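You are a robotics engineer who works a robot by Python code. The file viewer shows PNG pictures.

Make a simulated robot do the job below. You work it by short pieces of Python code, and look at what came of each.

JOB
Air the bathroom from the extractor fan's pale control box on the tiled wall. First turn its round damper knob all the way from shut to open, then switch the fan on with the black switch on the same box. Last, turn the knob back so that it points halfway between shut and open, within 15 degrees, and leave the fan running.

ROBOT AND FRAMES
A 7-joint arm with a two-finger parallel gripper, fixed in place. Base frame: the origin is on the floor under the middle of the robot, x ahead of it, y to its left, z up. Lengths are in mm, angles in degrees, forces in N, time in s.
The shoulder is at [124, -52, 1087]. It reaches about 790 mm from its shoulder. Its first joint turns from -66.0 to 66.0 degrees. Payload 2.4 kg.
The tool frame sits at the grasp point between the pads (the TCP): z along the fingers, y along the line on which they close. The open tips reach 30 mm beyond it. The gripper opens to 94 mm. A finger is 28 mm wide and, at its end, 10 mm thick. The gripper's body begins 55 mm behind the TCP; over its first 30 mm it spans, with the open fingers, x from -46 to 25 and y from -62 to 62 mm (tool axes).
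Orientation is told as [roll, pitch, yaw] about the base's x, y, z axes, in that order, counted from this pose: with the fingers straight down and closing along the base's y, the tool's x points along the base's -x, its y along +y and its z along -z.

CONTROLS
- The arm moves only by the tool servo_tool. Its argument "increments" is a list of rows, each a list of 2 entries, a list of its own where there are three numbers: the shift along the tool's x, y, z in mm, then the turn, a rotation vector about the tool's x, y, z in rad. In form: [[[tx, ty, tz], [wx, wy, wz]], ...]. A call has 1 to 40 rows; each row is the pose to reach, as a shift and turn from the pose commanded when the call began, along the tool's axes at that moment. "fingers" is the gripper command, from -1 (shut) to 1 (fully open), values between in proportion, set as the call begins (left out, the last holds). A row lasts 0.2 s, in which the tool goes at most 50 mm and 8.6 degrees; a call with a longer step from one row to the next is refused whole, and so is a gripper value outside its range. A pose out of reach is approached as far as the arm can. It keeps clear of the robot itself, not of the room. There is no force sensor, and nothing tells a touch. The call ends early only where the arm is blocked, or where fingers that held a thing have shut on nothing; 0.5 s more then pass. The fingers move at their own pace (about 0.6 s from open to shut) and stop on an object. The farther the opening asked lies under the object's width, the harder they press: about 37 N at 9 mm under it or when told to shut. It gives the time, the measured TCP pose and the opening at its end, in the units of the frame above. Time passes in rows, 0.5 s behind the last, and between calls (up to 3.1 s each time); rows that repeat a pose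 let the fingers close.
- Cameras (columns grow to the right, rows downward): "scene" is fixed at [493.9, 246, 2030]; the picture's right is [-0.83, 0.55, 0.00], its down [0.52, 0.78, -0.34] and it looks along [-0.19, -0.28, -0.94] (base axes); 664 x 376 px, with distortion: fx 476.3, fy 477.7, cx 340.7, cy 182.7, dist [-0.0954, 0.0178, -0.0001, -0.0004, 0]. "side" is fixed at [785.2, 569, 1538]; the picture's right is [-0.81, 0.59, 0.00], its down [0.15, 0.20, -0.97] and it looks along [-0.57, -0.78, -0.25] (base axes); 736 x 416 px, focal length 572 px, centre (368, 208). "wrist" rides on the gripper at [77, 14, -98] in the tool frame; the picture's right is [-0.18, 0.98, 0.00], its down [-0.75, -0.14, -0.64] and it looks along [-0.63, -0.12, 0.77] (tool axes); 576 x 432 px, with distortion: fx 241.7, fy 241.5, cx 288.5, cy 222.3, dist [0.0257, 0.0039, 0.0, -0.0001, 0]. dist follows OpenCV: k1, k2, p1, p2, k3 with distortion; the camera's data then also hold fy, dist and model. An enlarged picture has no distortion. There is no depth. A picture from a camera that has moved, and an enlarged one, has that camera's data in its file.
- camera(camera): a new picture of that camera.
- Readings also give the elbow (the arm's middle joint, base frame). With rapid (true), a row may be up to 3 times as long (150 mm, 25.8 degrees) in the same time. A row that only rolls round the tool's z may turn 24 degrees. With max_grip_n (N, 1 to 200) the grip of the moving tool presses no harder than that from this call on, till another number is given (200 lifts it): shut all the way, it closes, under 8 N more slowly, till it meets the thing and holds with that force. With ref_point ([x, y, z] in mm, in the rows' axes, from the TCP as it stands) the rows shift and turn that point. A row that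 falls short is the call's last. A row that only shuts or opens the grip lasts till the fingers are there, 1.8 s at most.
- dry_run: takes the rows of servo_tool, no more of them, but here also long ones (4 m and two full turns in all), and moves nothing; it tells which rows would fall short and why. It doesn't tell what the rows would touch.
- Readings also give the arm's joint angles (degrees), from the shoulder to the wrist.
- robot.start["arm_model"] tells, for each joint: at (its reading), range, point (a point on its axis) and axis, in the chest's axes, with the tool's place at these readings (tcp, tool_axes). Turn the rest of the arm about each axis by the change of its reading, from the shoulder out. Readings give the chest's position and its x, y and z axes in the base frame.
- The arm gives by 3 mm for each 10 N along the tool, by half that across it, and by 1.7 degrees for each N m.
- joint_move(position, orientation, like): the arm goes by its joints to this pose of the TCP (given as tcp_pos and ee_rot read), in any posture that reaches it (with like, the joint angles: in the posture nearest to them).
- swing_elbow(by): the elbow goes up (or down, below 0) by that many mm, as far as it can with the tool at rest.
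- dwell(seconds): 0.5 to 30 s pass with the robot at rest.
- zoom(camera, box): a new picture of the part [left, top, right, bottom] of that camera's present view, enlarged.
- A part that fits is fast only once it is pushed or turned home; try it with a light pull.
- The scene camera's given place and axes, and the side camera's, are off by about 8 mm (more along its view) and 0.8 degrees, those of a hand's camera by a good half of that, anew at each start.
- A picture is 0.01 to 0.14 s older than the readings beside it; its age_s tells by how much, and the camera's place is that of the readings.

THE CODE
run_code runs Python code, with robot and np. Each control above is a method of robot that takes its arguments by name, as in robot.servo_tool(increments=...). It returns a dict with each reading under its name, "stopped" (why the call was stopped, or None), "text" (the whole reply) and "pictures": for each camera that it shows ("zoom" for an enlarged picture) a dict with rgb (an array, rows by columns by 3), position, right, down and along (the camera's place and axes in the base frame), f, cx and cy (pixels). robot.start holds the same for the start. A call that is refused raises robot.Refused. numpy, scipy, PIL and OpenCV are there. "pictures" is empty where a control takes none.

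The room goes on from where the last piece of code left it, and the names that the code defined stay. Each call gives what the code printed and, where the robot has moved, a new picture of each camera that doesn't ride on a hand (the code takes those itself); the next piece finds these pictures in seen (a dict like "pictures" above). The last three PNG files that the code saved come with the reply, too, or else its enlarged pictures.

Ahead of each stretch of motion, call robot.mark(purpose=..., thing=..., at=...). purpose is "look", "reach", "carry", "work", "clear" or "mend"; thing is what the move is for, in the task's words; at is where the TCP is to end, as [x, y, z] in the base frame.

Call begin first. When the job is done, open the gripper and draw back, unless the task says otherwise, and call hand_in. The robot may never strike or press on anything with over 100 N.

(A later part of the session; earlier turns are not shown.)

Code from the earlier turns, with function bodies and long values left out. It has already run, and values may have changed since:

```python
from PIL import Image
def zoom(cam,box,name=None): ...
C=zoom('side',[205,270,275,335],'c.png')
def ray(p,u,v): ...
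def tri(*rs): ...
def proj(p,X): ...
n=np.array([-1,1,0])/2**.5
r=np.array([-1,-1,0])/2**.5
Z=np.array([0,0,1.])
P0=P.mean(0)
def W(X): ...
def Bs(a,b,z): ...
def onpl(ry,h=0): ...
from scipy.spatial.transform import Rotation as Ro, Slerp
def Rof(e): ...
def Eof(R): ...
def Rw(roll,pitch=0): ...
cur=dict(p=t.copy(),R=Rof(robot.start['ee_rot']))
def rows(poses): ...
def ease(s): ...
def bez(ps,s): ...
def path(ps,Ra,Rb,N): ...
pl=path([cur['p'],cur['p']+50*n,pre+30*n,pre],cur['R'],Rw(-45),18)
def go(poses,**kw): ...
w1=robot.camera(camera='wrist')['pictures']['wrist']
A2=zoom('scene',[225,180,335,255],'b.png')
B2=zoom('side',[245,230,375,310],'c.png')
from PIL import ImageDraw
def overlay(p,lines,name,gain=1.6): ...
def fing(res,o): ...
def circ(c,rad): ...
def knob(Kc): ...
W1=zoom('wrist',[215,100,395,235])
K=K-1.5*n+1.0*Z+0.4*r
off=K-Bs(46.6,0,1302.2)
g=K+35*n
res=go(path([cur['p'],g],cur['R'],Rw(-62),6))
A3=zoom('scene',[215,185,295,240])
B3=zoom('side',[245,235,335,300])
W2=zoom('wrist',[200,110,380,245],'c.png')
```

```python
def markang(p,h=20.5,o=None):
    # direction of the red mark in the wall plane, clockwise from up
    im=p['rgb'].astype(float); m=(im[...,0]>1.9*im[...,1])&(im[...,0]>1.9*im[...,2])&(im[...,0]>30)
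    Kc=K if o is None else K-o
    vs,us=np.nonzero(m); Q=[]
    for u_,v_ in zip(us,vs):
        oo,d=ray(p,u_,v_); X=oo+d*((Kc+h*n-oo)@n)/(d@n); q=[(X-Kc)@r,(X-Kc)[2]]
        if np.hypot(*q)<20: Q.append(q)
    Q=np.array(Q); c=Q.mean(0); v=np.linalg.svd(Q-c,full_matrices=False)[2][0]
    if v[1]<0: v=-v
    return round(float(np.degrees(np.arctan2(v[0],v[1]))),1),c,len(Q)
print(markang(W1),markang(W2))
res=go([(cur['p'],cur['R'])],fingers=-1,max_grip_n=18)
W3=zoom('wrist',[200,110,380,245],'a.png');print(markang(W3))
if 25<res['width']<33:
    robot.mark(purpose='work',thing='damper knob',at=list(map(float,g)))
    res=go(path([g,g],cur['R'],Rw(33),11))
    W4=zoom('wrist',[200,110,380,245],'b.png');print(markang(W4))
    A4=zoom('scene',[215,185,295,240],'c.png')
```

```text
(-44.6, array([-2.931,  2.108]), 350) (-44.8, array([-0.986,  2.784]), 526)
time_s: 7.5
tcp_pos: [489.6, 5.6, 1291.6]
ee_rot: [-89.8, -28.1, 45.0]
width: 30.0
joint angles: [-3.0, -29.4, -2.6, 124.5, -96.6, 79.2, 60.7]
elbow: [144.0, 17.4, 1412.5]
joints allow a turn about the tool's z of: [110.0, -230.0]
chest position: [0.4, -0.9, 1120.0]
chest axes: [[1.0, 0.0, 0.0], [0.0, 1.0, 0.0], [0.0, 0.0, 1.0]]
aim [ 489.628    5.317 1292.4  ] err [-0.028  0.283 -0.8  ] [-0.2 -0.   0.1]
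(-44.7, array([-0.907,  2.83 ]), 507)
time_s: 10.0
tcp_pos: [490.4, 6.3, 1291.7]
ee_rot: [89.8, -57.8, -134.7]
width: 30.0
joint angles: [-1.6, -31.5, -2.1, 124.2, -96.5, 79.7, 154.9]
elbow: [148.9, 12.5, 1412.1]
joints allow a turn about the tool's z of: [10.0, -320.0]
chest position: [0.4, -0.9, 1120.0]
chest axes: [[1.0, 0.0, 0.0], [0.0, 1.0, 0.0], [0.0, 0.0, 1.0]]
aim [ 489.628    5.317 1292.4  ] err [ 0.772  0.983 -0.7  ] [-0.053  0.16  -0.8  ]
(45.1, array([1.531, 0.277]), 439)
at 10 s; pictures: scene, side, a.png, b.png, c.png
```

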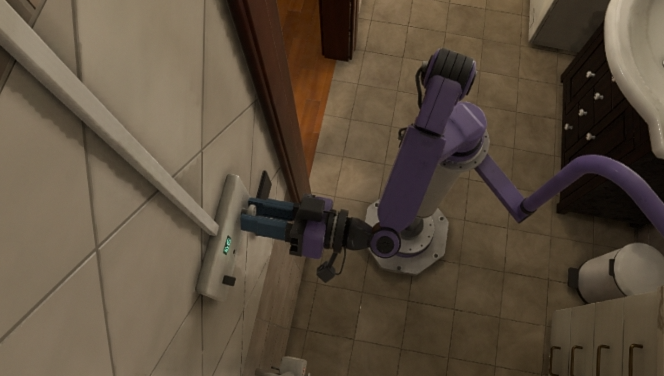

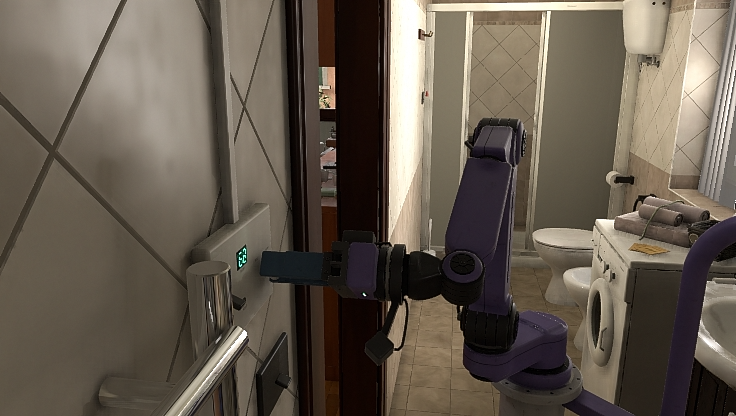

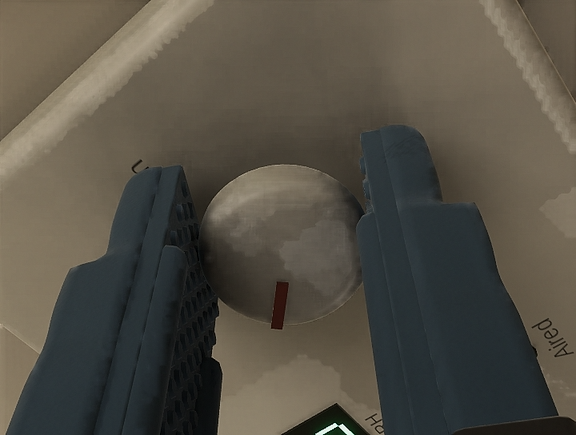

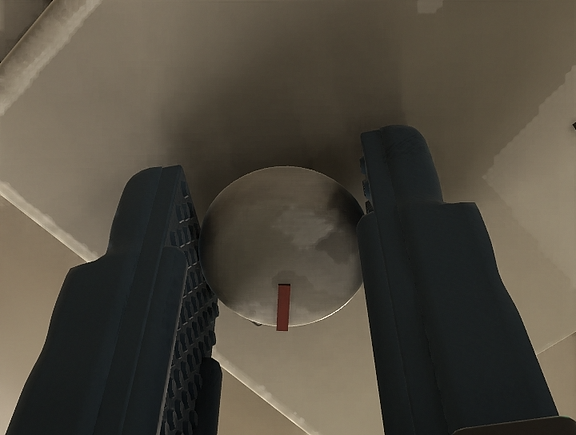

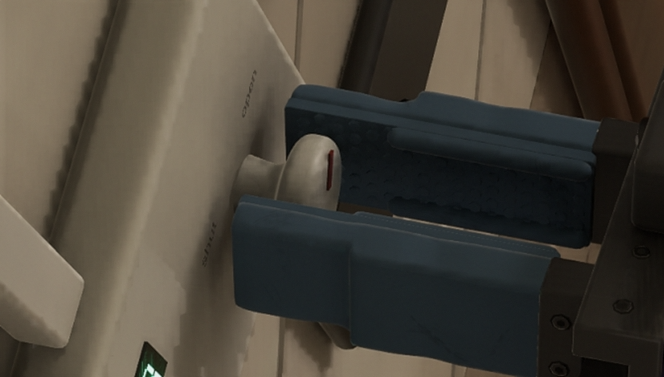

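```python
w2=robot.camera(camera='wrist')['pictures']['wrist']; Image.fromarray(w2['rgb']).save('a.png')
W5=zoom('wrist',[350,90,470,190]); overlay(W5,[],'b.png')
D2=zoom('scene',[205,262,255,300]); overlay(D2,[],'c.png')
```

```text
at 10 s; pictures: a.png, b.png, c.png
```

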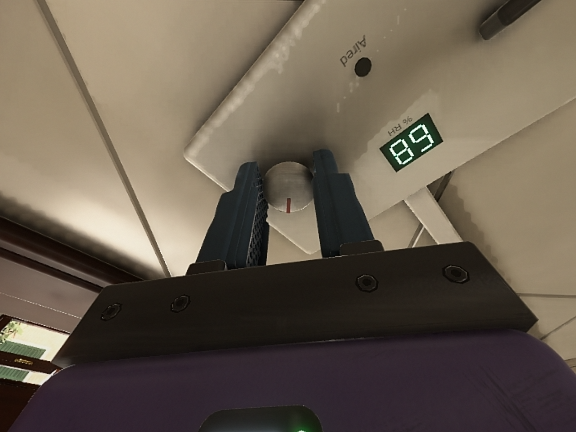

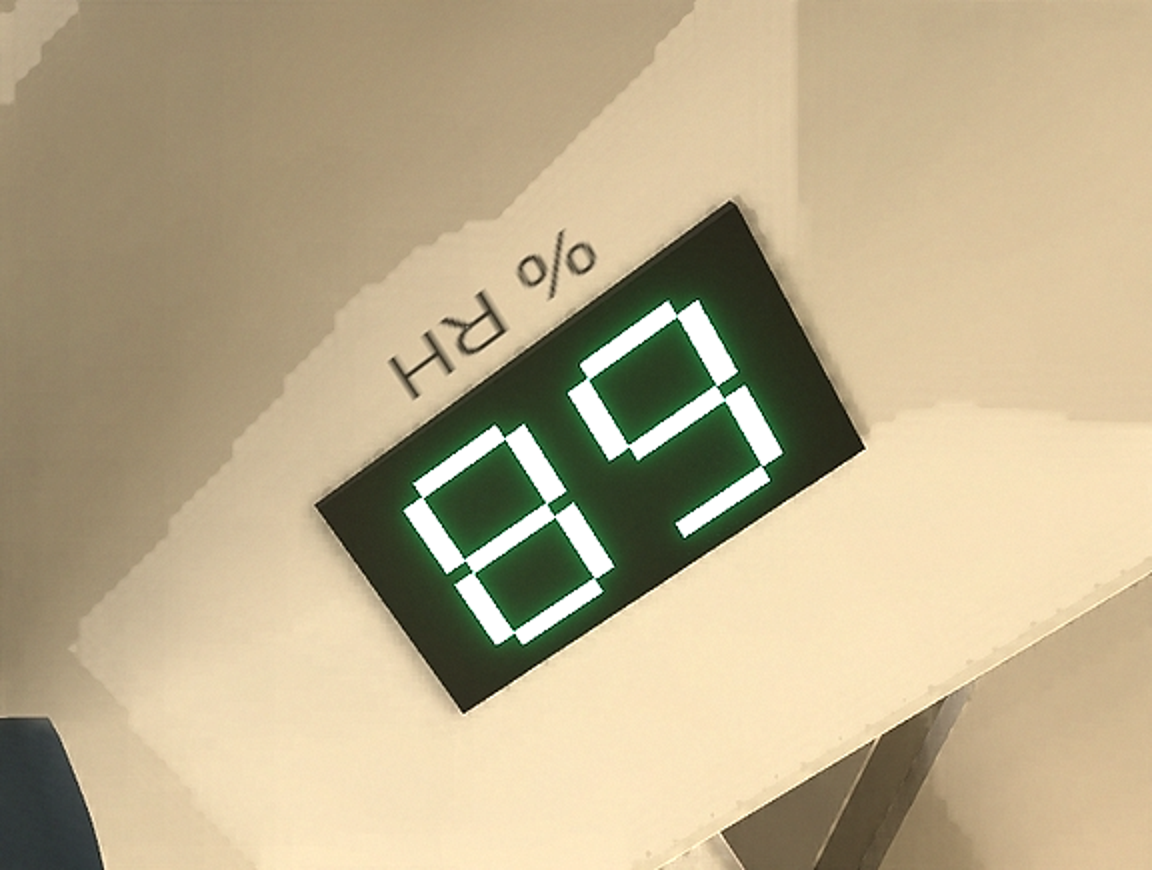

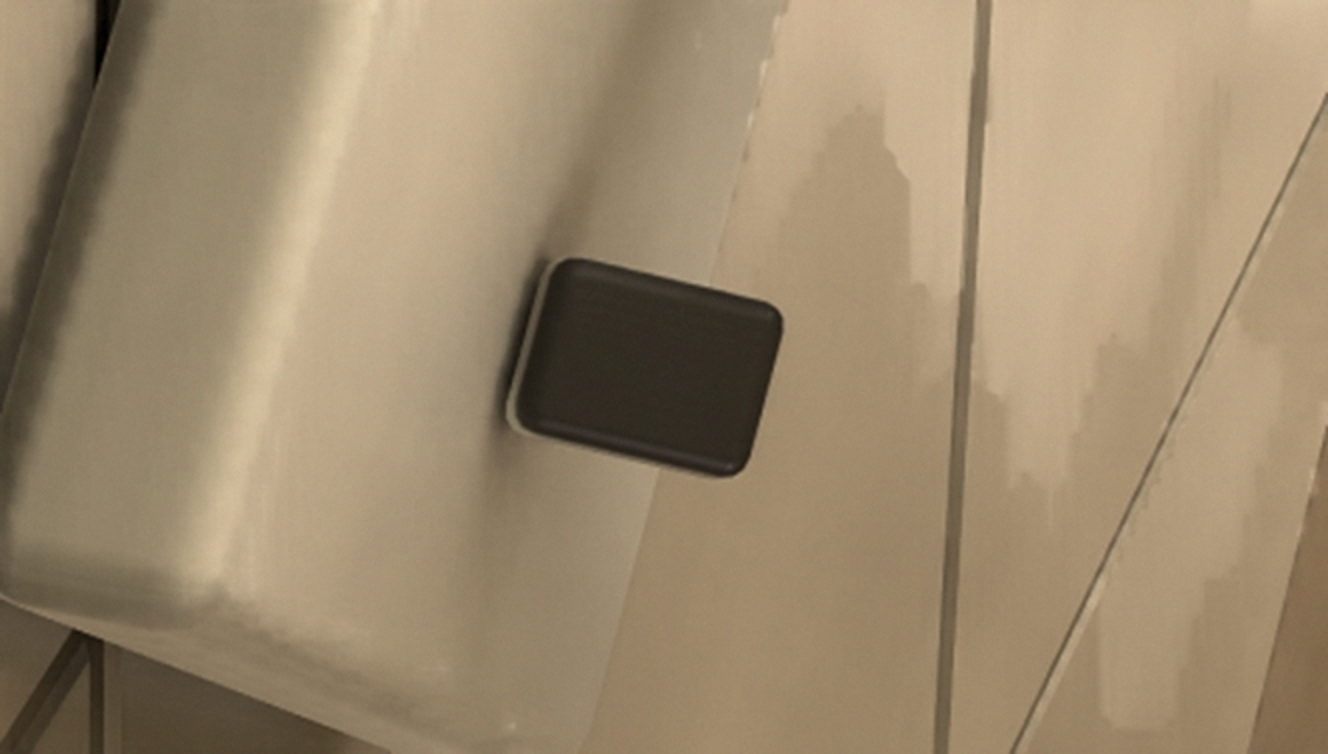

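```python
def onr(ry,a):
    o,d=ry; return o+d*((P0+a*r-o)@r)/(d@r)
for uv,a in [((320,157),-56.5),((402,196),-56.5),((325,244),-69.5),((362,261),-69.5),((376,234),-69.5)]: print(uv,W(onr(ray(C,*uv),a)))
sw=Bs(-63,39,1298-14-8)+off   # tips 9 mm off the face, top edge 8 mm under the paddle
print(sw)
mid=g+30*n-12*r-2*Z
p1=[(g,cur['R'])]*3+path([g,g+28*n,mid],cur['R'],Rw(27),5)
print(robot.dry_run(increments=rows(p1+[(sw,Rw(0)),(sw+20*Z,Rw(0))]))['text'])
robot.mark(purpose='clear',thing='damper knob',at=list(map(float,mid)))
res=go(p1,fingers=0.1)
W6=zoom('wrist',[200,90,380,225],'a.png');print(markang(W6))
robot.mark(purpose='reach',thing='black fan switch',at=list(map(float,sw)))
res=go(path([mid,mid-40*r+4*n-8*Z,sw+32*n,sw],cur['R'],Rw(0),10),fingers=-1)
C2=zoom('side',[215,275,290,340]);overlay(C2,fing(res,off),'b.png')
D3=zoom('scene',[205,255,275,305]);overlay(D3,fing(res,off),'c.png')
```

```text
(320, 157) [ -56.5    2.8 1309.8]
(402, 196) [ -56.5   15.9 1304.1]
(325, 244) [ -69.5    8.2 1301.2]
(362, 261) [ -69.5   14.1 1298.8]
(376, 234) [ -69.5   16.6 1303.5]
[ 564.298   85.644 1266.2  ]
every row is in reach
time_s: 12.3
tcp_pos: [477.7, 33.8, 1289.1]
ee_rot: [90.1, -63.0, -134.7]
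width: 51.8
joint angles: [-5.8, -32.5, -1.8, 124.3, -93.8, 84.1, 149.6]
elbow: [145.9, 24.8, 1411.1]
joints allow a turn about the tool's z of: [20.0, -320.0]
chest position: [0.4, -0.9, 1120.0]
chest axes: [[1.0, 0.0, 0.0], [0.0, 1.0, 0.0], [0.0, 0.0, 1.0]]
aim [ 476.9     35.015 1290.4  ] err [ 0.8   -1.215 -1.3  ] [-0.367  0.136  0.   ]
(44.9, array([1.414, 1.338]), 354)
time_s: 14.7
tcp_pos: [563.3, 84.3, 1267.7]
ee_rot: [123.5, -89.8, -168.6]
width: 0.0
joint angles: [-8.7, -26.5, 18.2, 104.3, -95.4, 81.9, 123.1]
elbow: [226.8, 86.0, 1391.6]
joints allow a turn about the tool's z of: [50.0, -290.0]
chest position: [0.4, -0.9, 1120.0]
chest axes: [[1.0, 0.0, 0.0], [0.0, 1.0, 0.0], [0.0, 0.0, 1.0]]
aim [ 564.298   85.644 1266.2  ] err [-0.998 -1.344  1.5  ] [ 0.1   -0.111  0.167]
at 15 s; pictures: scene, side, a.png, b.png, c.png
```

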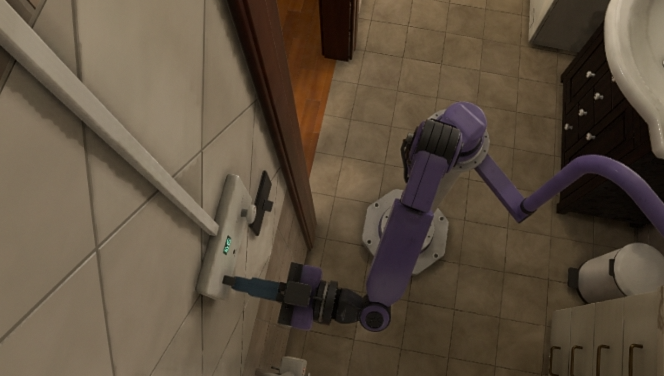

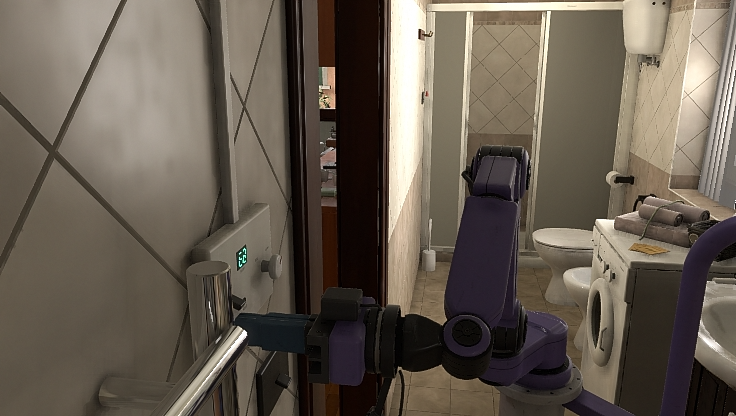

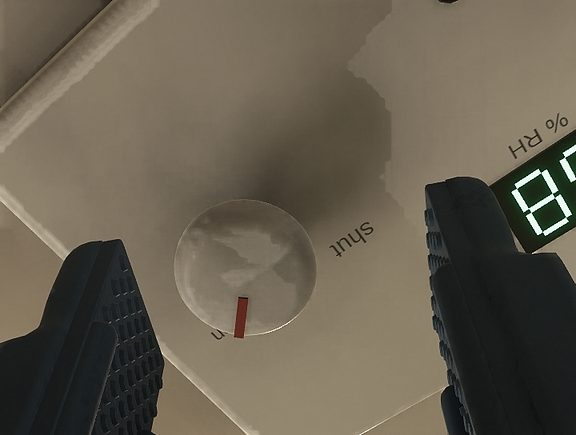

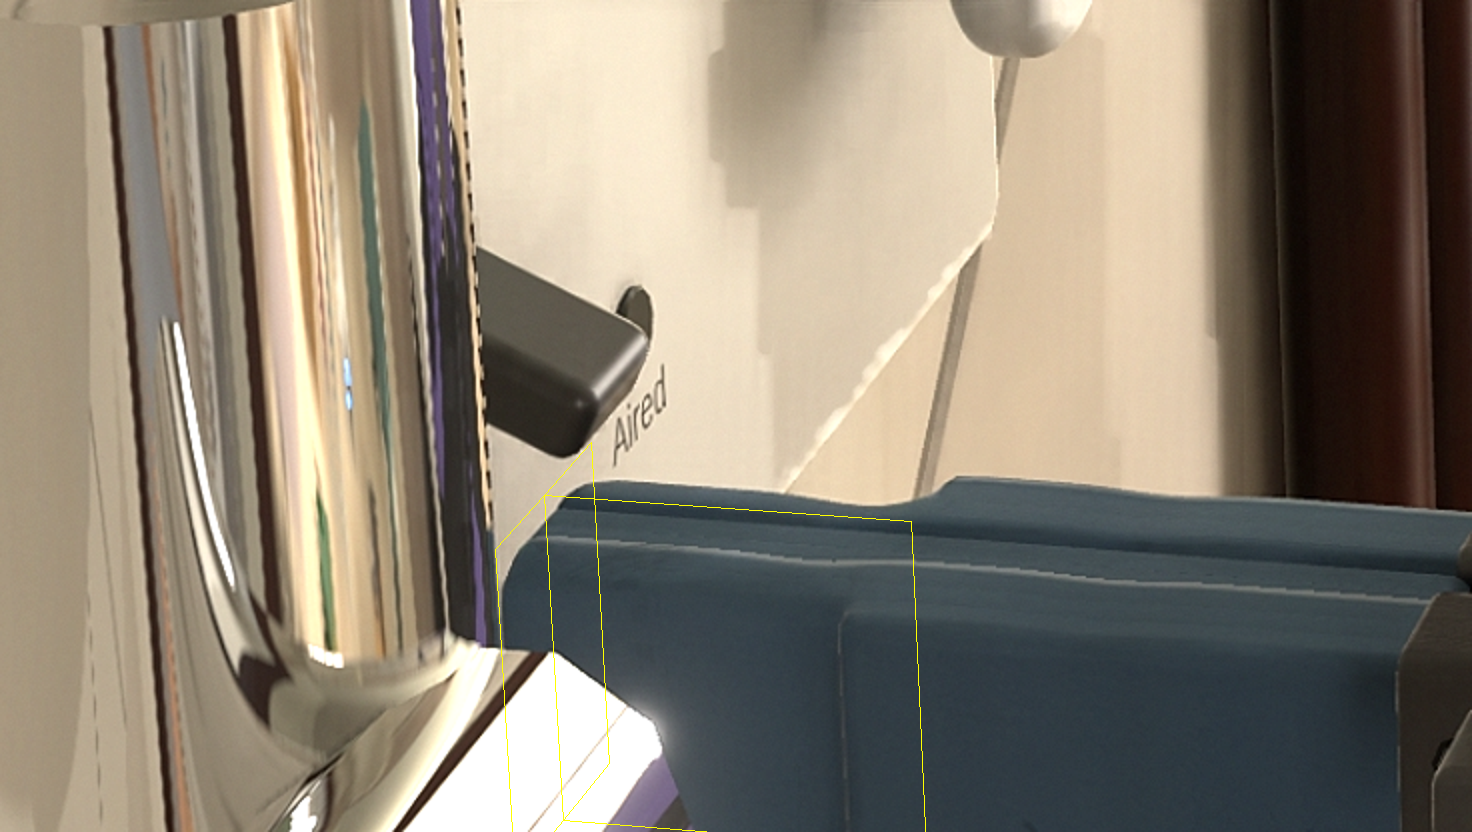

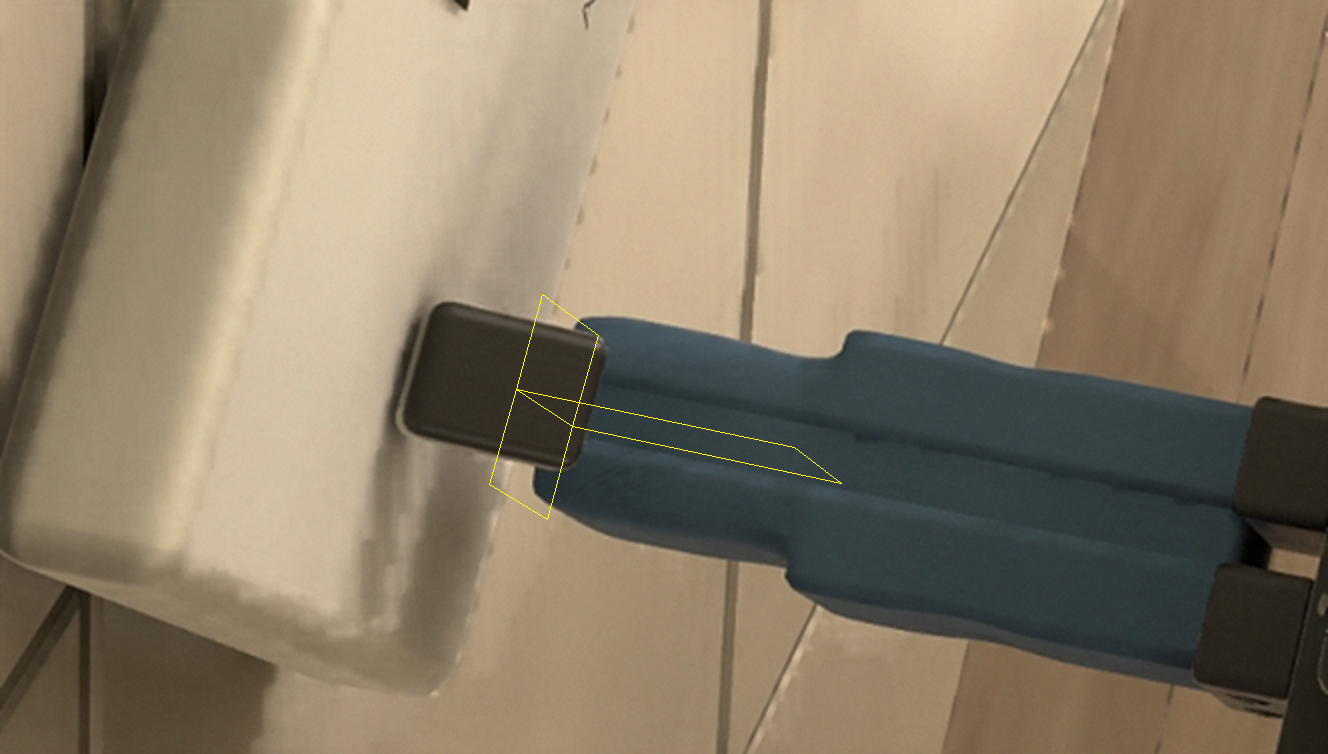

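```python
top=sw-2.5*n+20.5*Z
robot.mark(purpose='work',thing='black fan switch',at=list(map(float,top)))
res=go(path([sw,sw-3*n+5*Z,top],cur['R'],cur['R'],7))
C3=zoom('side',[205,235,305,335]);overlay(C3,[],'b.png')
D3=zoom('scene',[195,230,285,305]);overlay(D3,[],'c.png')
w3=robot.camera(camera='wrist')['pictures']['wrist']; Image.fromarray(w3['rgb']).save('a.png')
```

```text
time_s: 16.4
tcp_pos: [566.0, 83.3, 1286.7]
ee_rot: [87.1, -89.8, -132.3]
width: 0.0
joint angles: [-8.7, -26.0, 16.6, 102.0, -94.9, 81.1, 119.2]
elbow: [222.3, 80.9, 1390.2]
joints allow a turn about the tool's z of: [50.0, -290.0]
chest position: [0.4, -0.9, 1120.0]
chest axes: [[1.0, 0.0, 0.0], [0.0, 1.0, 0.0], [0.0, 0.0, 1.0]]
aim [ 566.066   83.876 1286.7  ] err [-0.066 -0.576  0.   ] [0.2  0.01 0.2 ]
at 18 s; pictures: scene, side, b.png, c.png, a.png
```

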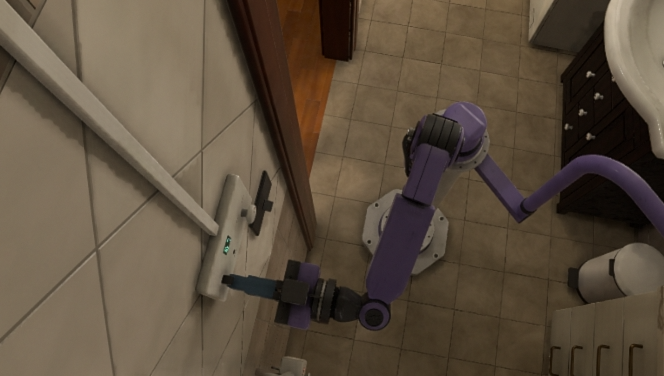

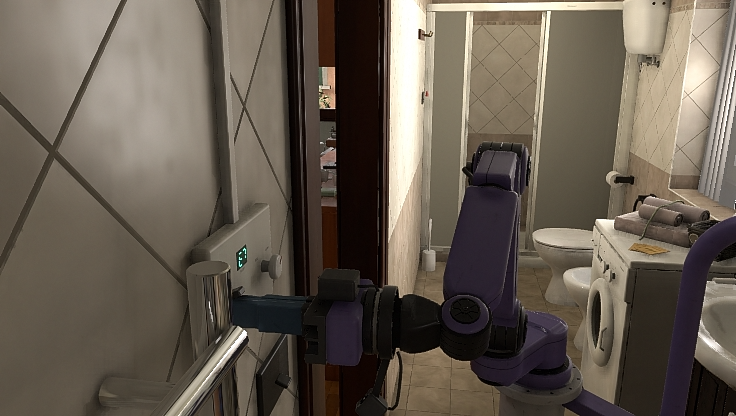

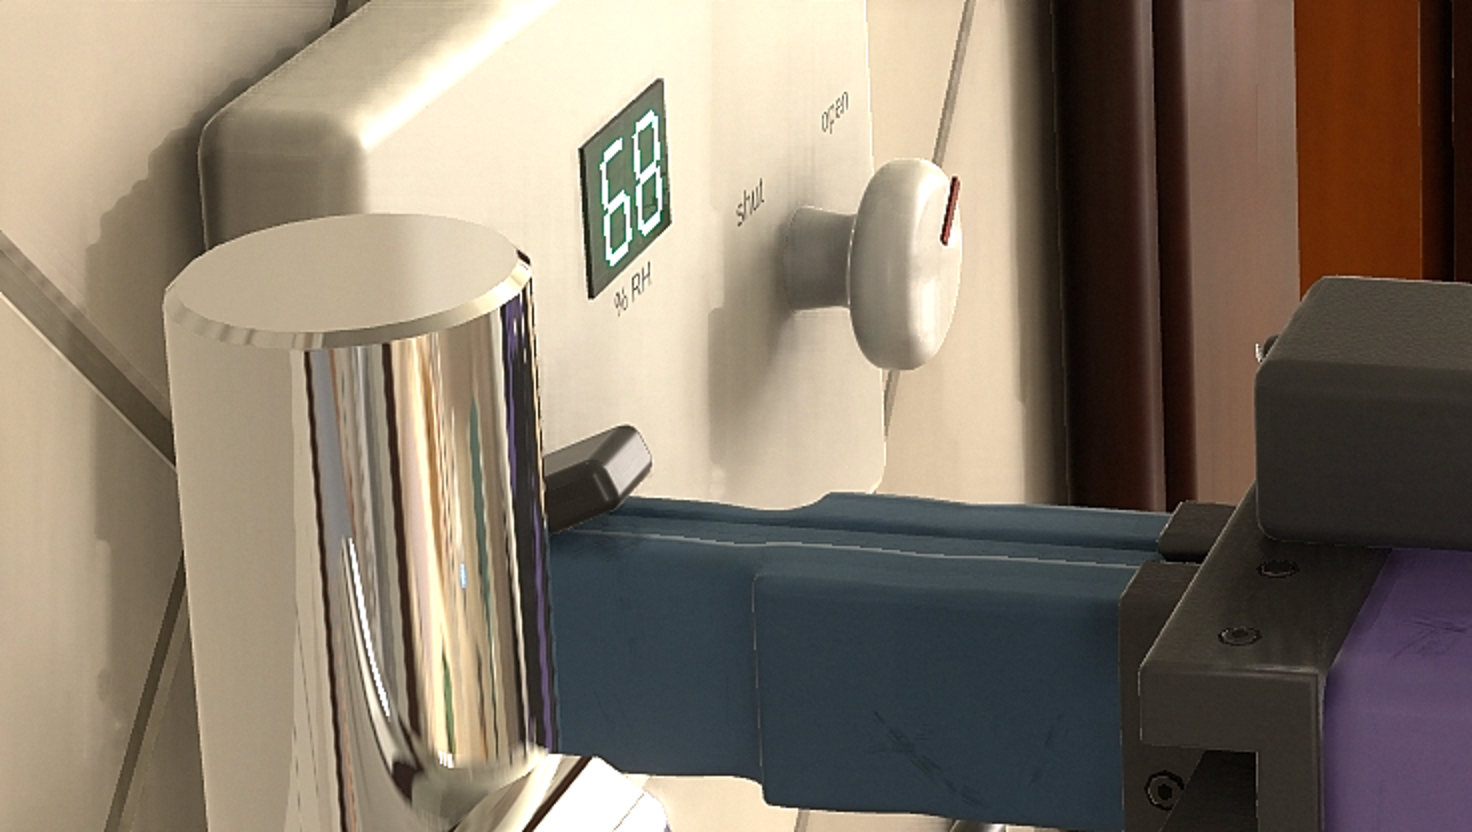

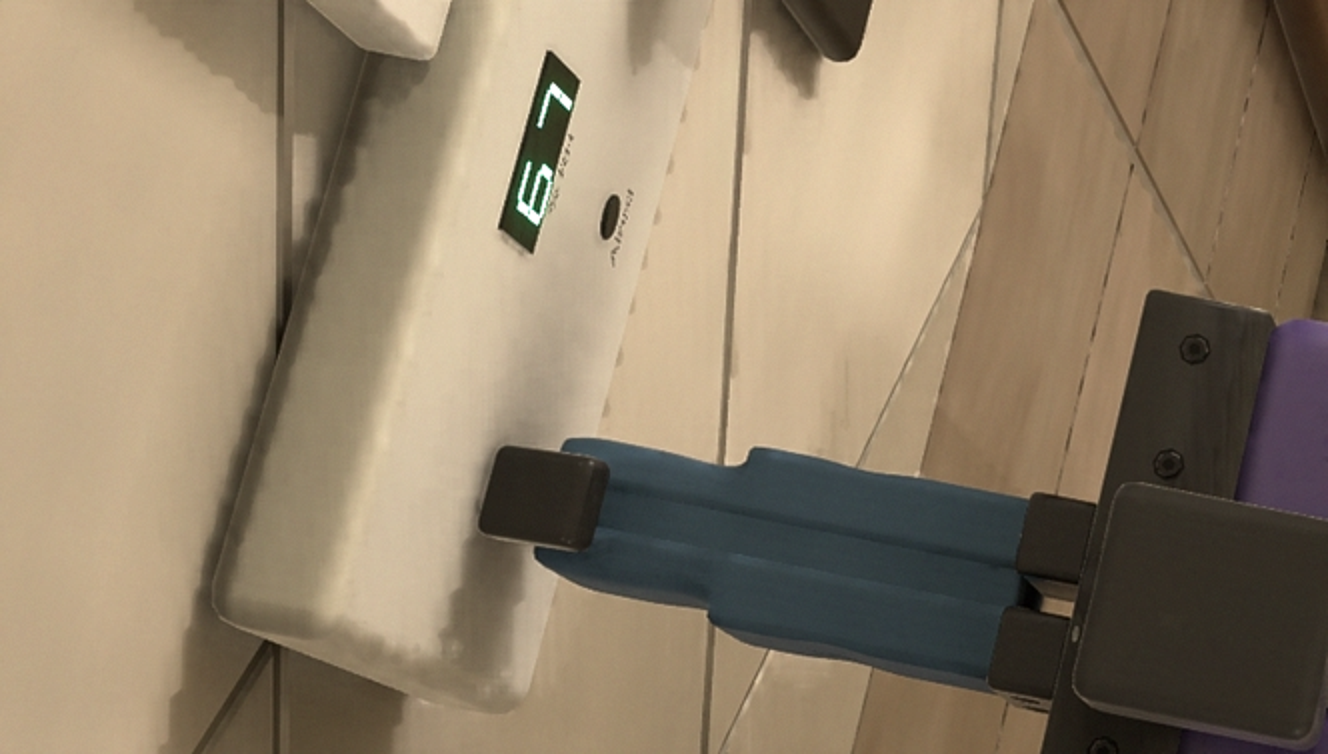

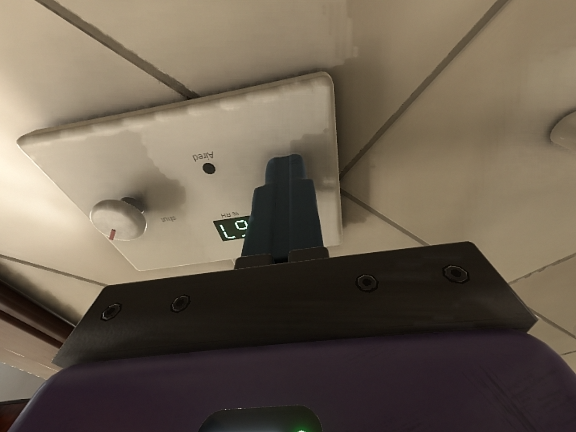

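```python
pb=path([top,top+50*n-6*Z,g+45*n-10*r,g+50*n,g],cur['R'],Rw(0),14)
for p,_ in pb: print(((p-g)@r).round(1),((p-K)@n-30).round(1),(p-g)[2].round(1))
assert all(((p-K)@n-30)>29 for p,_ in pb if -62<(p-g)@r<-6)
robot.mark(purpose='reach',thing='damper knob',at=list(map(float,g)))
res=go(pb,fingers=0.15)
W7=zoom('wrist',[200,110,380,245],'a.png');print(markang(W7))
C4=zoom('side',[205,235,305,335],'b.png')
A5=zoom('scene',[215,185,295,240],'c.png')
```

```text
-109.5 9.3 -6.0
-107.9 16.6 -6.7
-102.5 25.8 -7.2
-91.6 34.7 -7.1
-75.6 41.8 -6.3
-56.7 46.1 -4.9
-38.0 47.3 -3.3
-22.3 45.6 -1.9
-11.0 40.9 -0.9
-4.4 33.5 -0.3
-1.3 24.4 -0.1
-0.2 15.1 -0.0
-0.0 7.8 -0.0
0.0 5.0 0.0
time_s: 21.3
tcp_pos: [488.5, 5.1, 1291.6]
ee_rot: [104.3, -89.8, -149.5]
width: 54.4
joint angles: [-2.7, -30.0, -2.2, 124.3, -96.6, 79.7, 122.8]
elbow: [146.7, 18.5, 1410.7]
joints allow a turn about the tool's z of: [50.0, -290.0]
chest position: [0.4, -0.9, 1120.0]
chest axes: [[1.0, 0.0, 0.0], [0.0, 1.0, 0.0], [0.0, 0.0, 1.0]]
aim [ 489.628    5.317 1292.4  ] err [-1.128 -0.217 -0.8  ] [ 0.2   -0.05   0.194]
(45.1, array([ 4.478, -1.647]), 510)
at 22 s; pictures: scene, side, a.png, b.png, c.png
```

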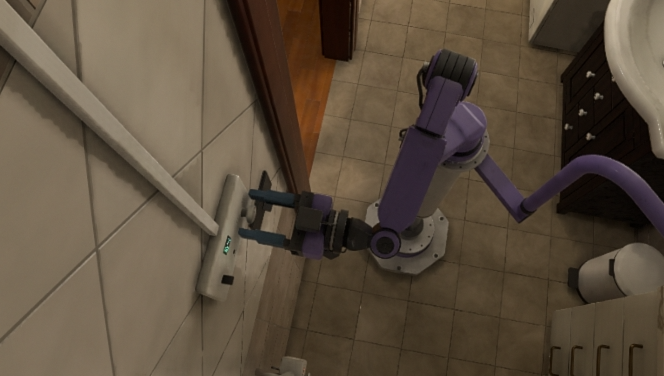

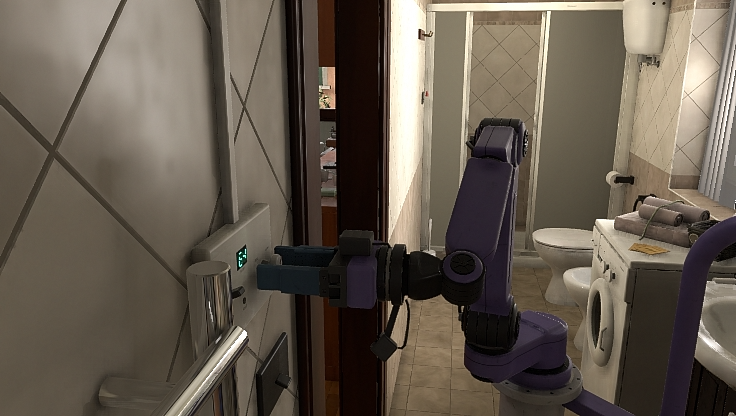

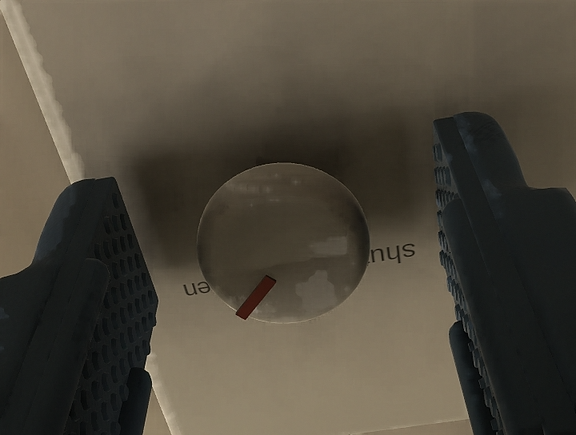

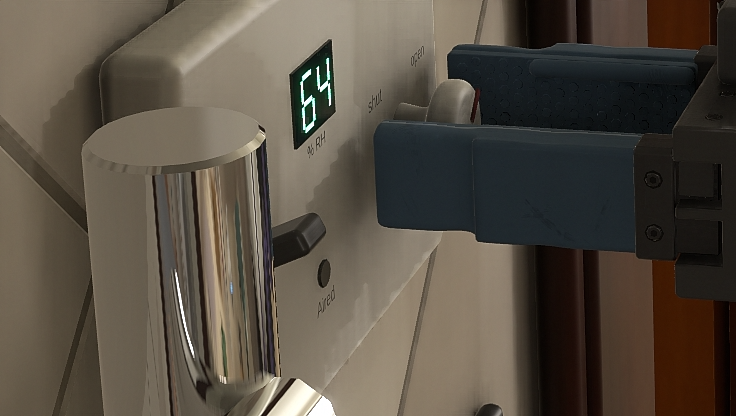

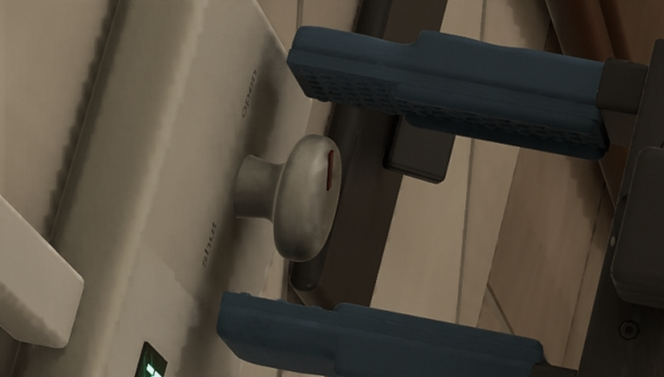

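```python
res=go([(cur['p'],cur['R'])],fingers=-1,max_grip_n=18)
if 25<res['width']<33:
    robot.mark(purpose='work',thing='damper knob',at=list(map(float,g)))
    res=go(path([g,g],cur['R'],Rw(-45),6))
    W8=zoom('wrist',[200,110,380,245],'a.png');print(markang(W8))
```

```text
time_s: 25.6
tcp_pos: [488.4, 4.9, 1291.7]
ee_rot: [103.4, -89.9, -148.4]
width: 29.5
joint angles: [-2.7, -30.0, -2.2, 124.3, -96.6, 79.7, 122.8]
elbow: [146.7, 18.5, 1410.7]
joints allow a turn about the tool's z of: [50.0, -290.0]
chest position: [0.4, -0.9, 1120.0]
chest axes: [[1.0, 0.0, 0.0], [0.0, 1.0, 0.0], [0.0, 0.0, 1.0]]
aim [ 489.628    5.317 1292.4  ] err [-1.228 -0.417 -0.7  ] [-0.    -0.023  0.097]
time_s: 27.1
tcp_pos: [488.3, 4.8, 1291.7]
ee_rot: [-90.1, -45.1, 45.1]
width: 29.5
joint angles: [-3.6, -28.8, -2.5, 124.6, -96.9, 79.4, 77.8]
elbow: [145.6, 16.7, 1413.4]
joints allow a turn about the tool's z of: [90.0, -250.0]
chest position: [0.4, -0.9, 1120.0]
chest axes: [[1.0, 0.0, 0.0], [0.0, 1.0, 0.0], [0.0, 0.0, 1.0]]
aim [ 489.628    5.317 1292.4  ] err [-1.328 -0.517 -0.7  ] [ 0.029 -0.071  0.1  ]
(0.7, array([2.348, 2.235]), 374)
at 27 s; pictures: scene, side, a.png
```

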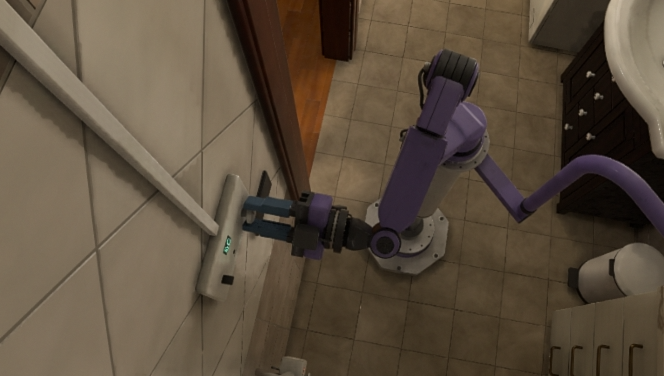

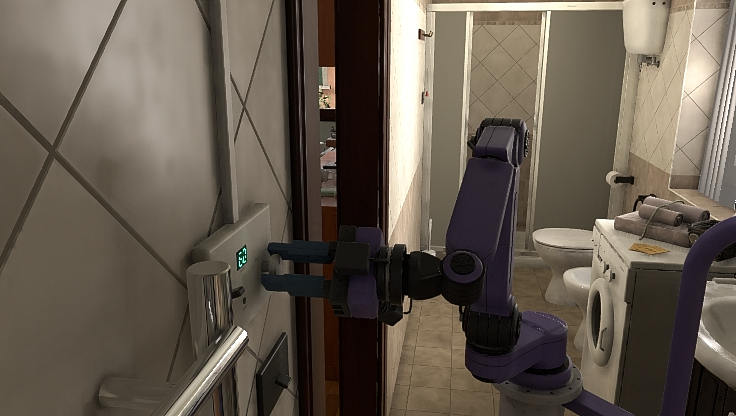

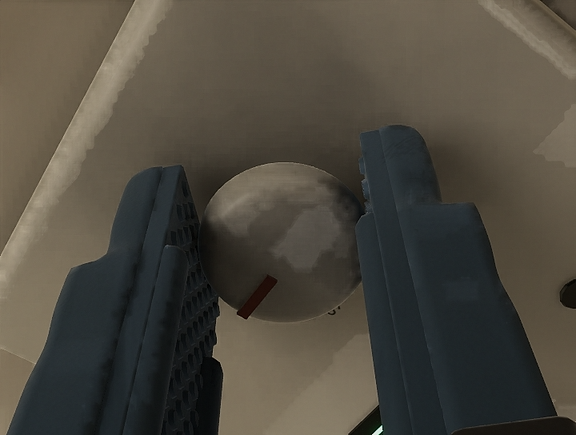

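```python
end=g+100*n
pe=[(g,cur['R'])]*3+path([g,end],cur['R'],cur['R'],7)
d=robot.dry_run(increments=rows(pe))['text'];print(d)
assert 'every row' in d
robot.mark(purpose='clear',thing='damper knob',at=list(map(float,end)))
res=go(pe,fingers=1)
W9=zoom('wrist',[200,60,420,225],'a.png');print(markang(W9))
C5=zoom('side',[205,235,305,335],'b.png')
E2=zoom('side',[60,230,320,416],'c.png')
```

```text
every row is in reach
time_s: 31.3
tcp_pos: [418.8, 76.0, 1292.3]
ee_rot: [-90.1, -45.1, 45.1]
width: 93.9
joint angles: [-16.5, -33.2, -7.0, 129.2, -87.6, 94.0, 77.4]
elbow: [124.4, 29.6, 1413.2]
joints allow a turn about the tool's z of: [90.0, -250.0]
chest position: [0.4, -0.9, 1120.0]
chest axes: [[1.0, 0.0, 0.0], [0.0, 1.0, 0.0], [0.0, 0.0, 1.0]]
aim [ 418.917   76.027 1292.4  ] err [-0.117 -0.027 -0.1  ] [ 0.029 -0.071  0.1  ]
(0.3, array([3.135, 1.641]), 175)
at 31 s; pictures: scene, side, a.png, b.png, c.png
```

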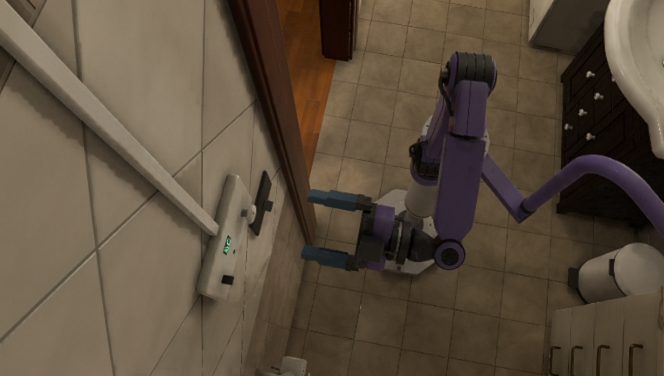

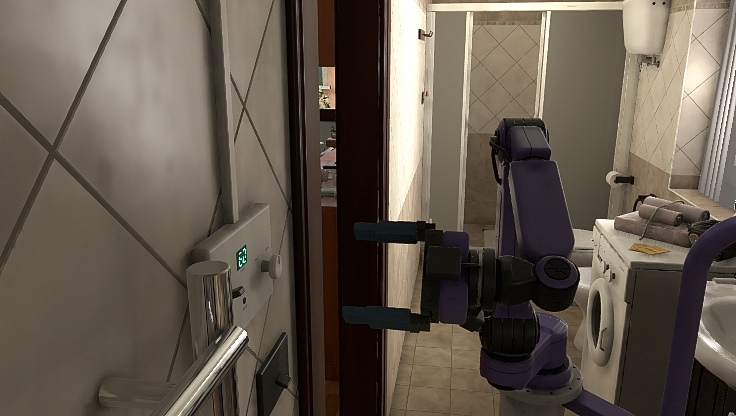

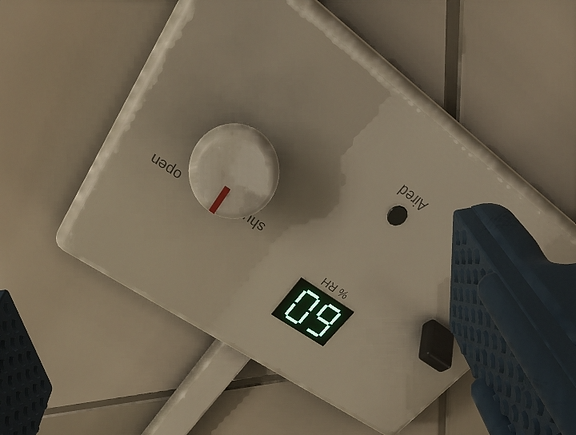

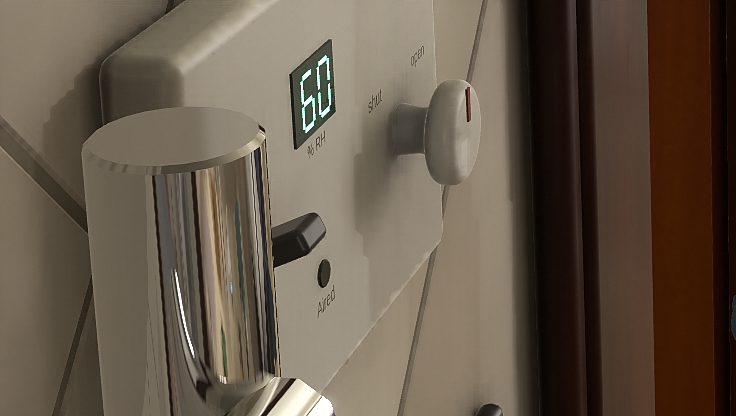

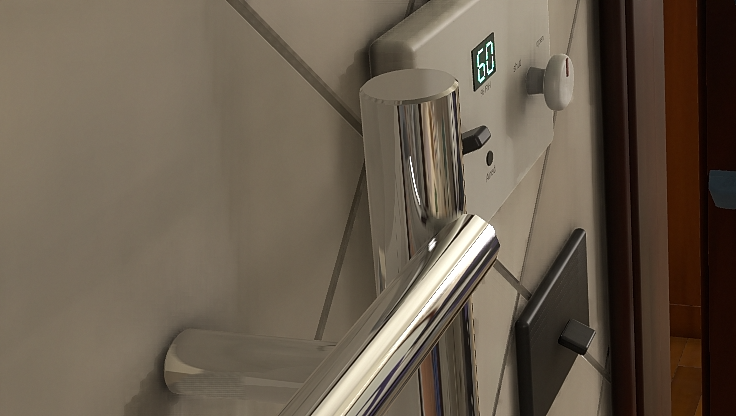

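```python
W10=zoom('wrist',[200,60,420,225],'a.png');print(markang(W10))
C6=zoom('side',[205,235,305,335],'b.png')
```

```text
(0.3, array([3.135, 1.641]), 175)
at 31 s; pictures: a.png, b.png
```

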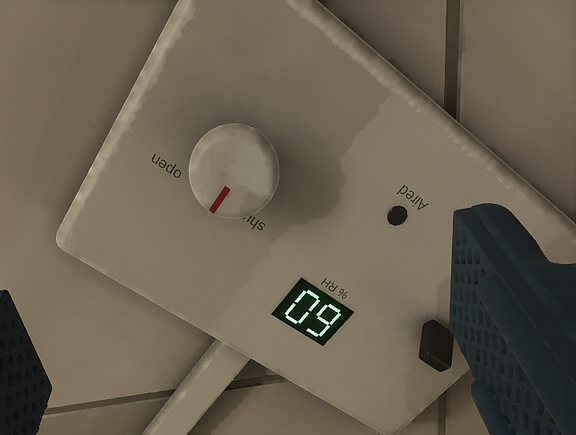

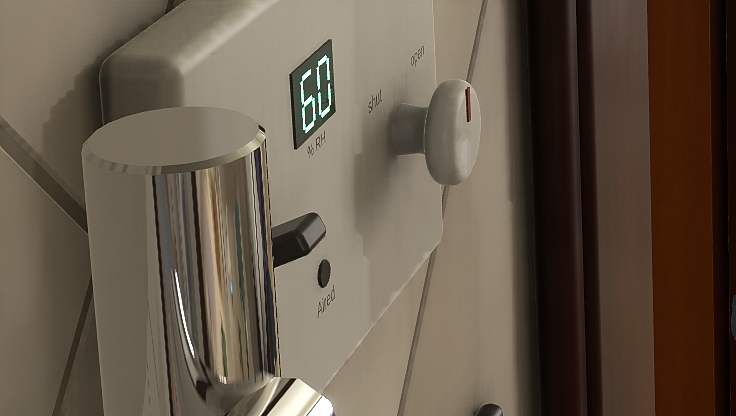

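```python
robot.dwell(seconds=5)
W10=zoom('wrist',[200,60,420,225],'a.png');print(markang(W10))
C6=zoom('side',[205,235,305,335],'b.png')
```

```text
(-0.5, array([3.083, 1.852]), 176)
at 36 s; pictures: scene, side, a.png, b.png
```

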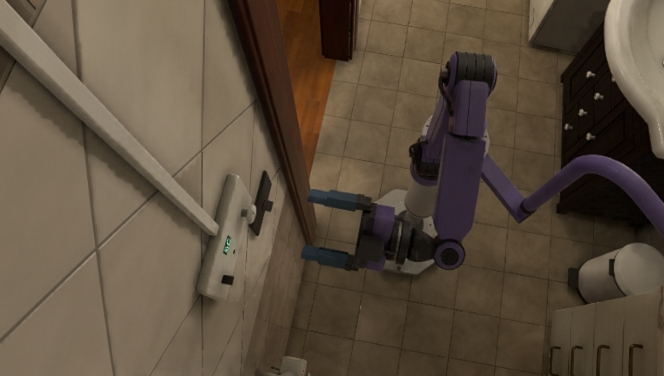

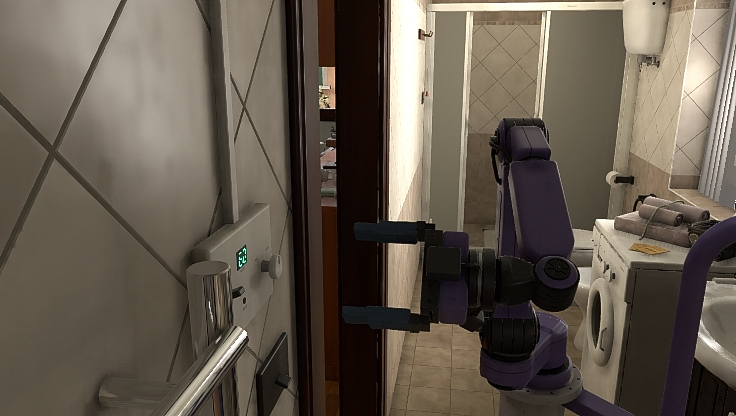

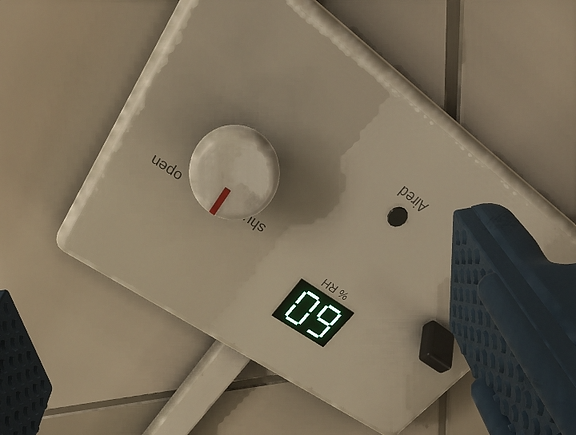

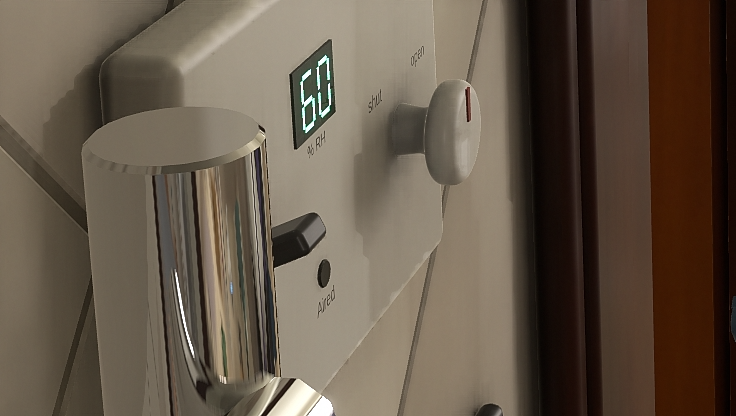

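Request:
hand_in()

```text
Handed in.
```

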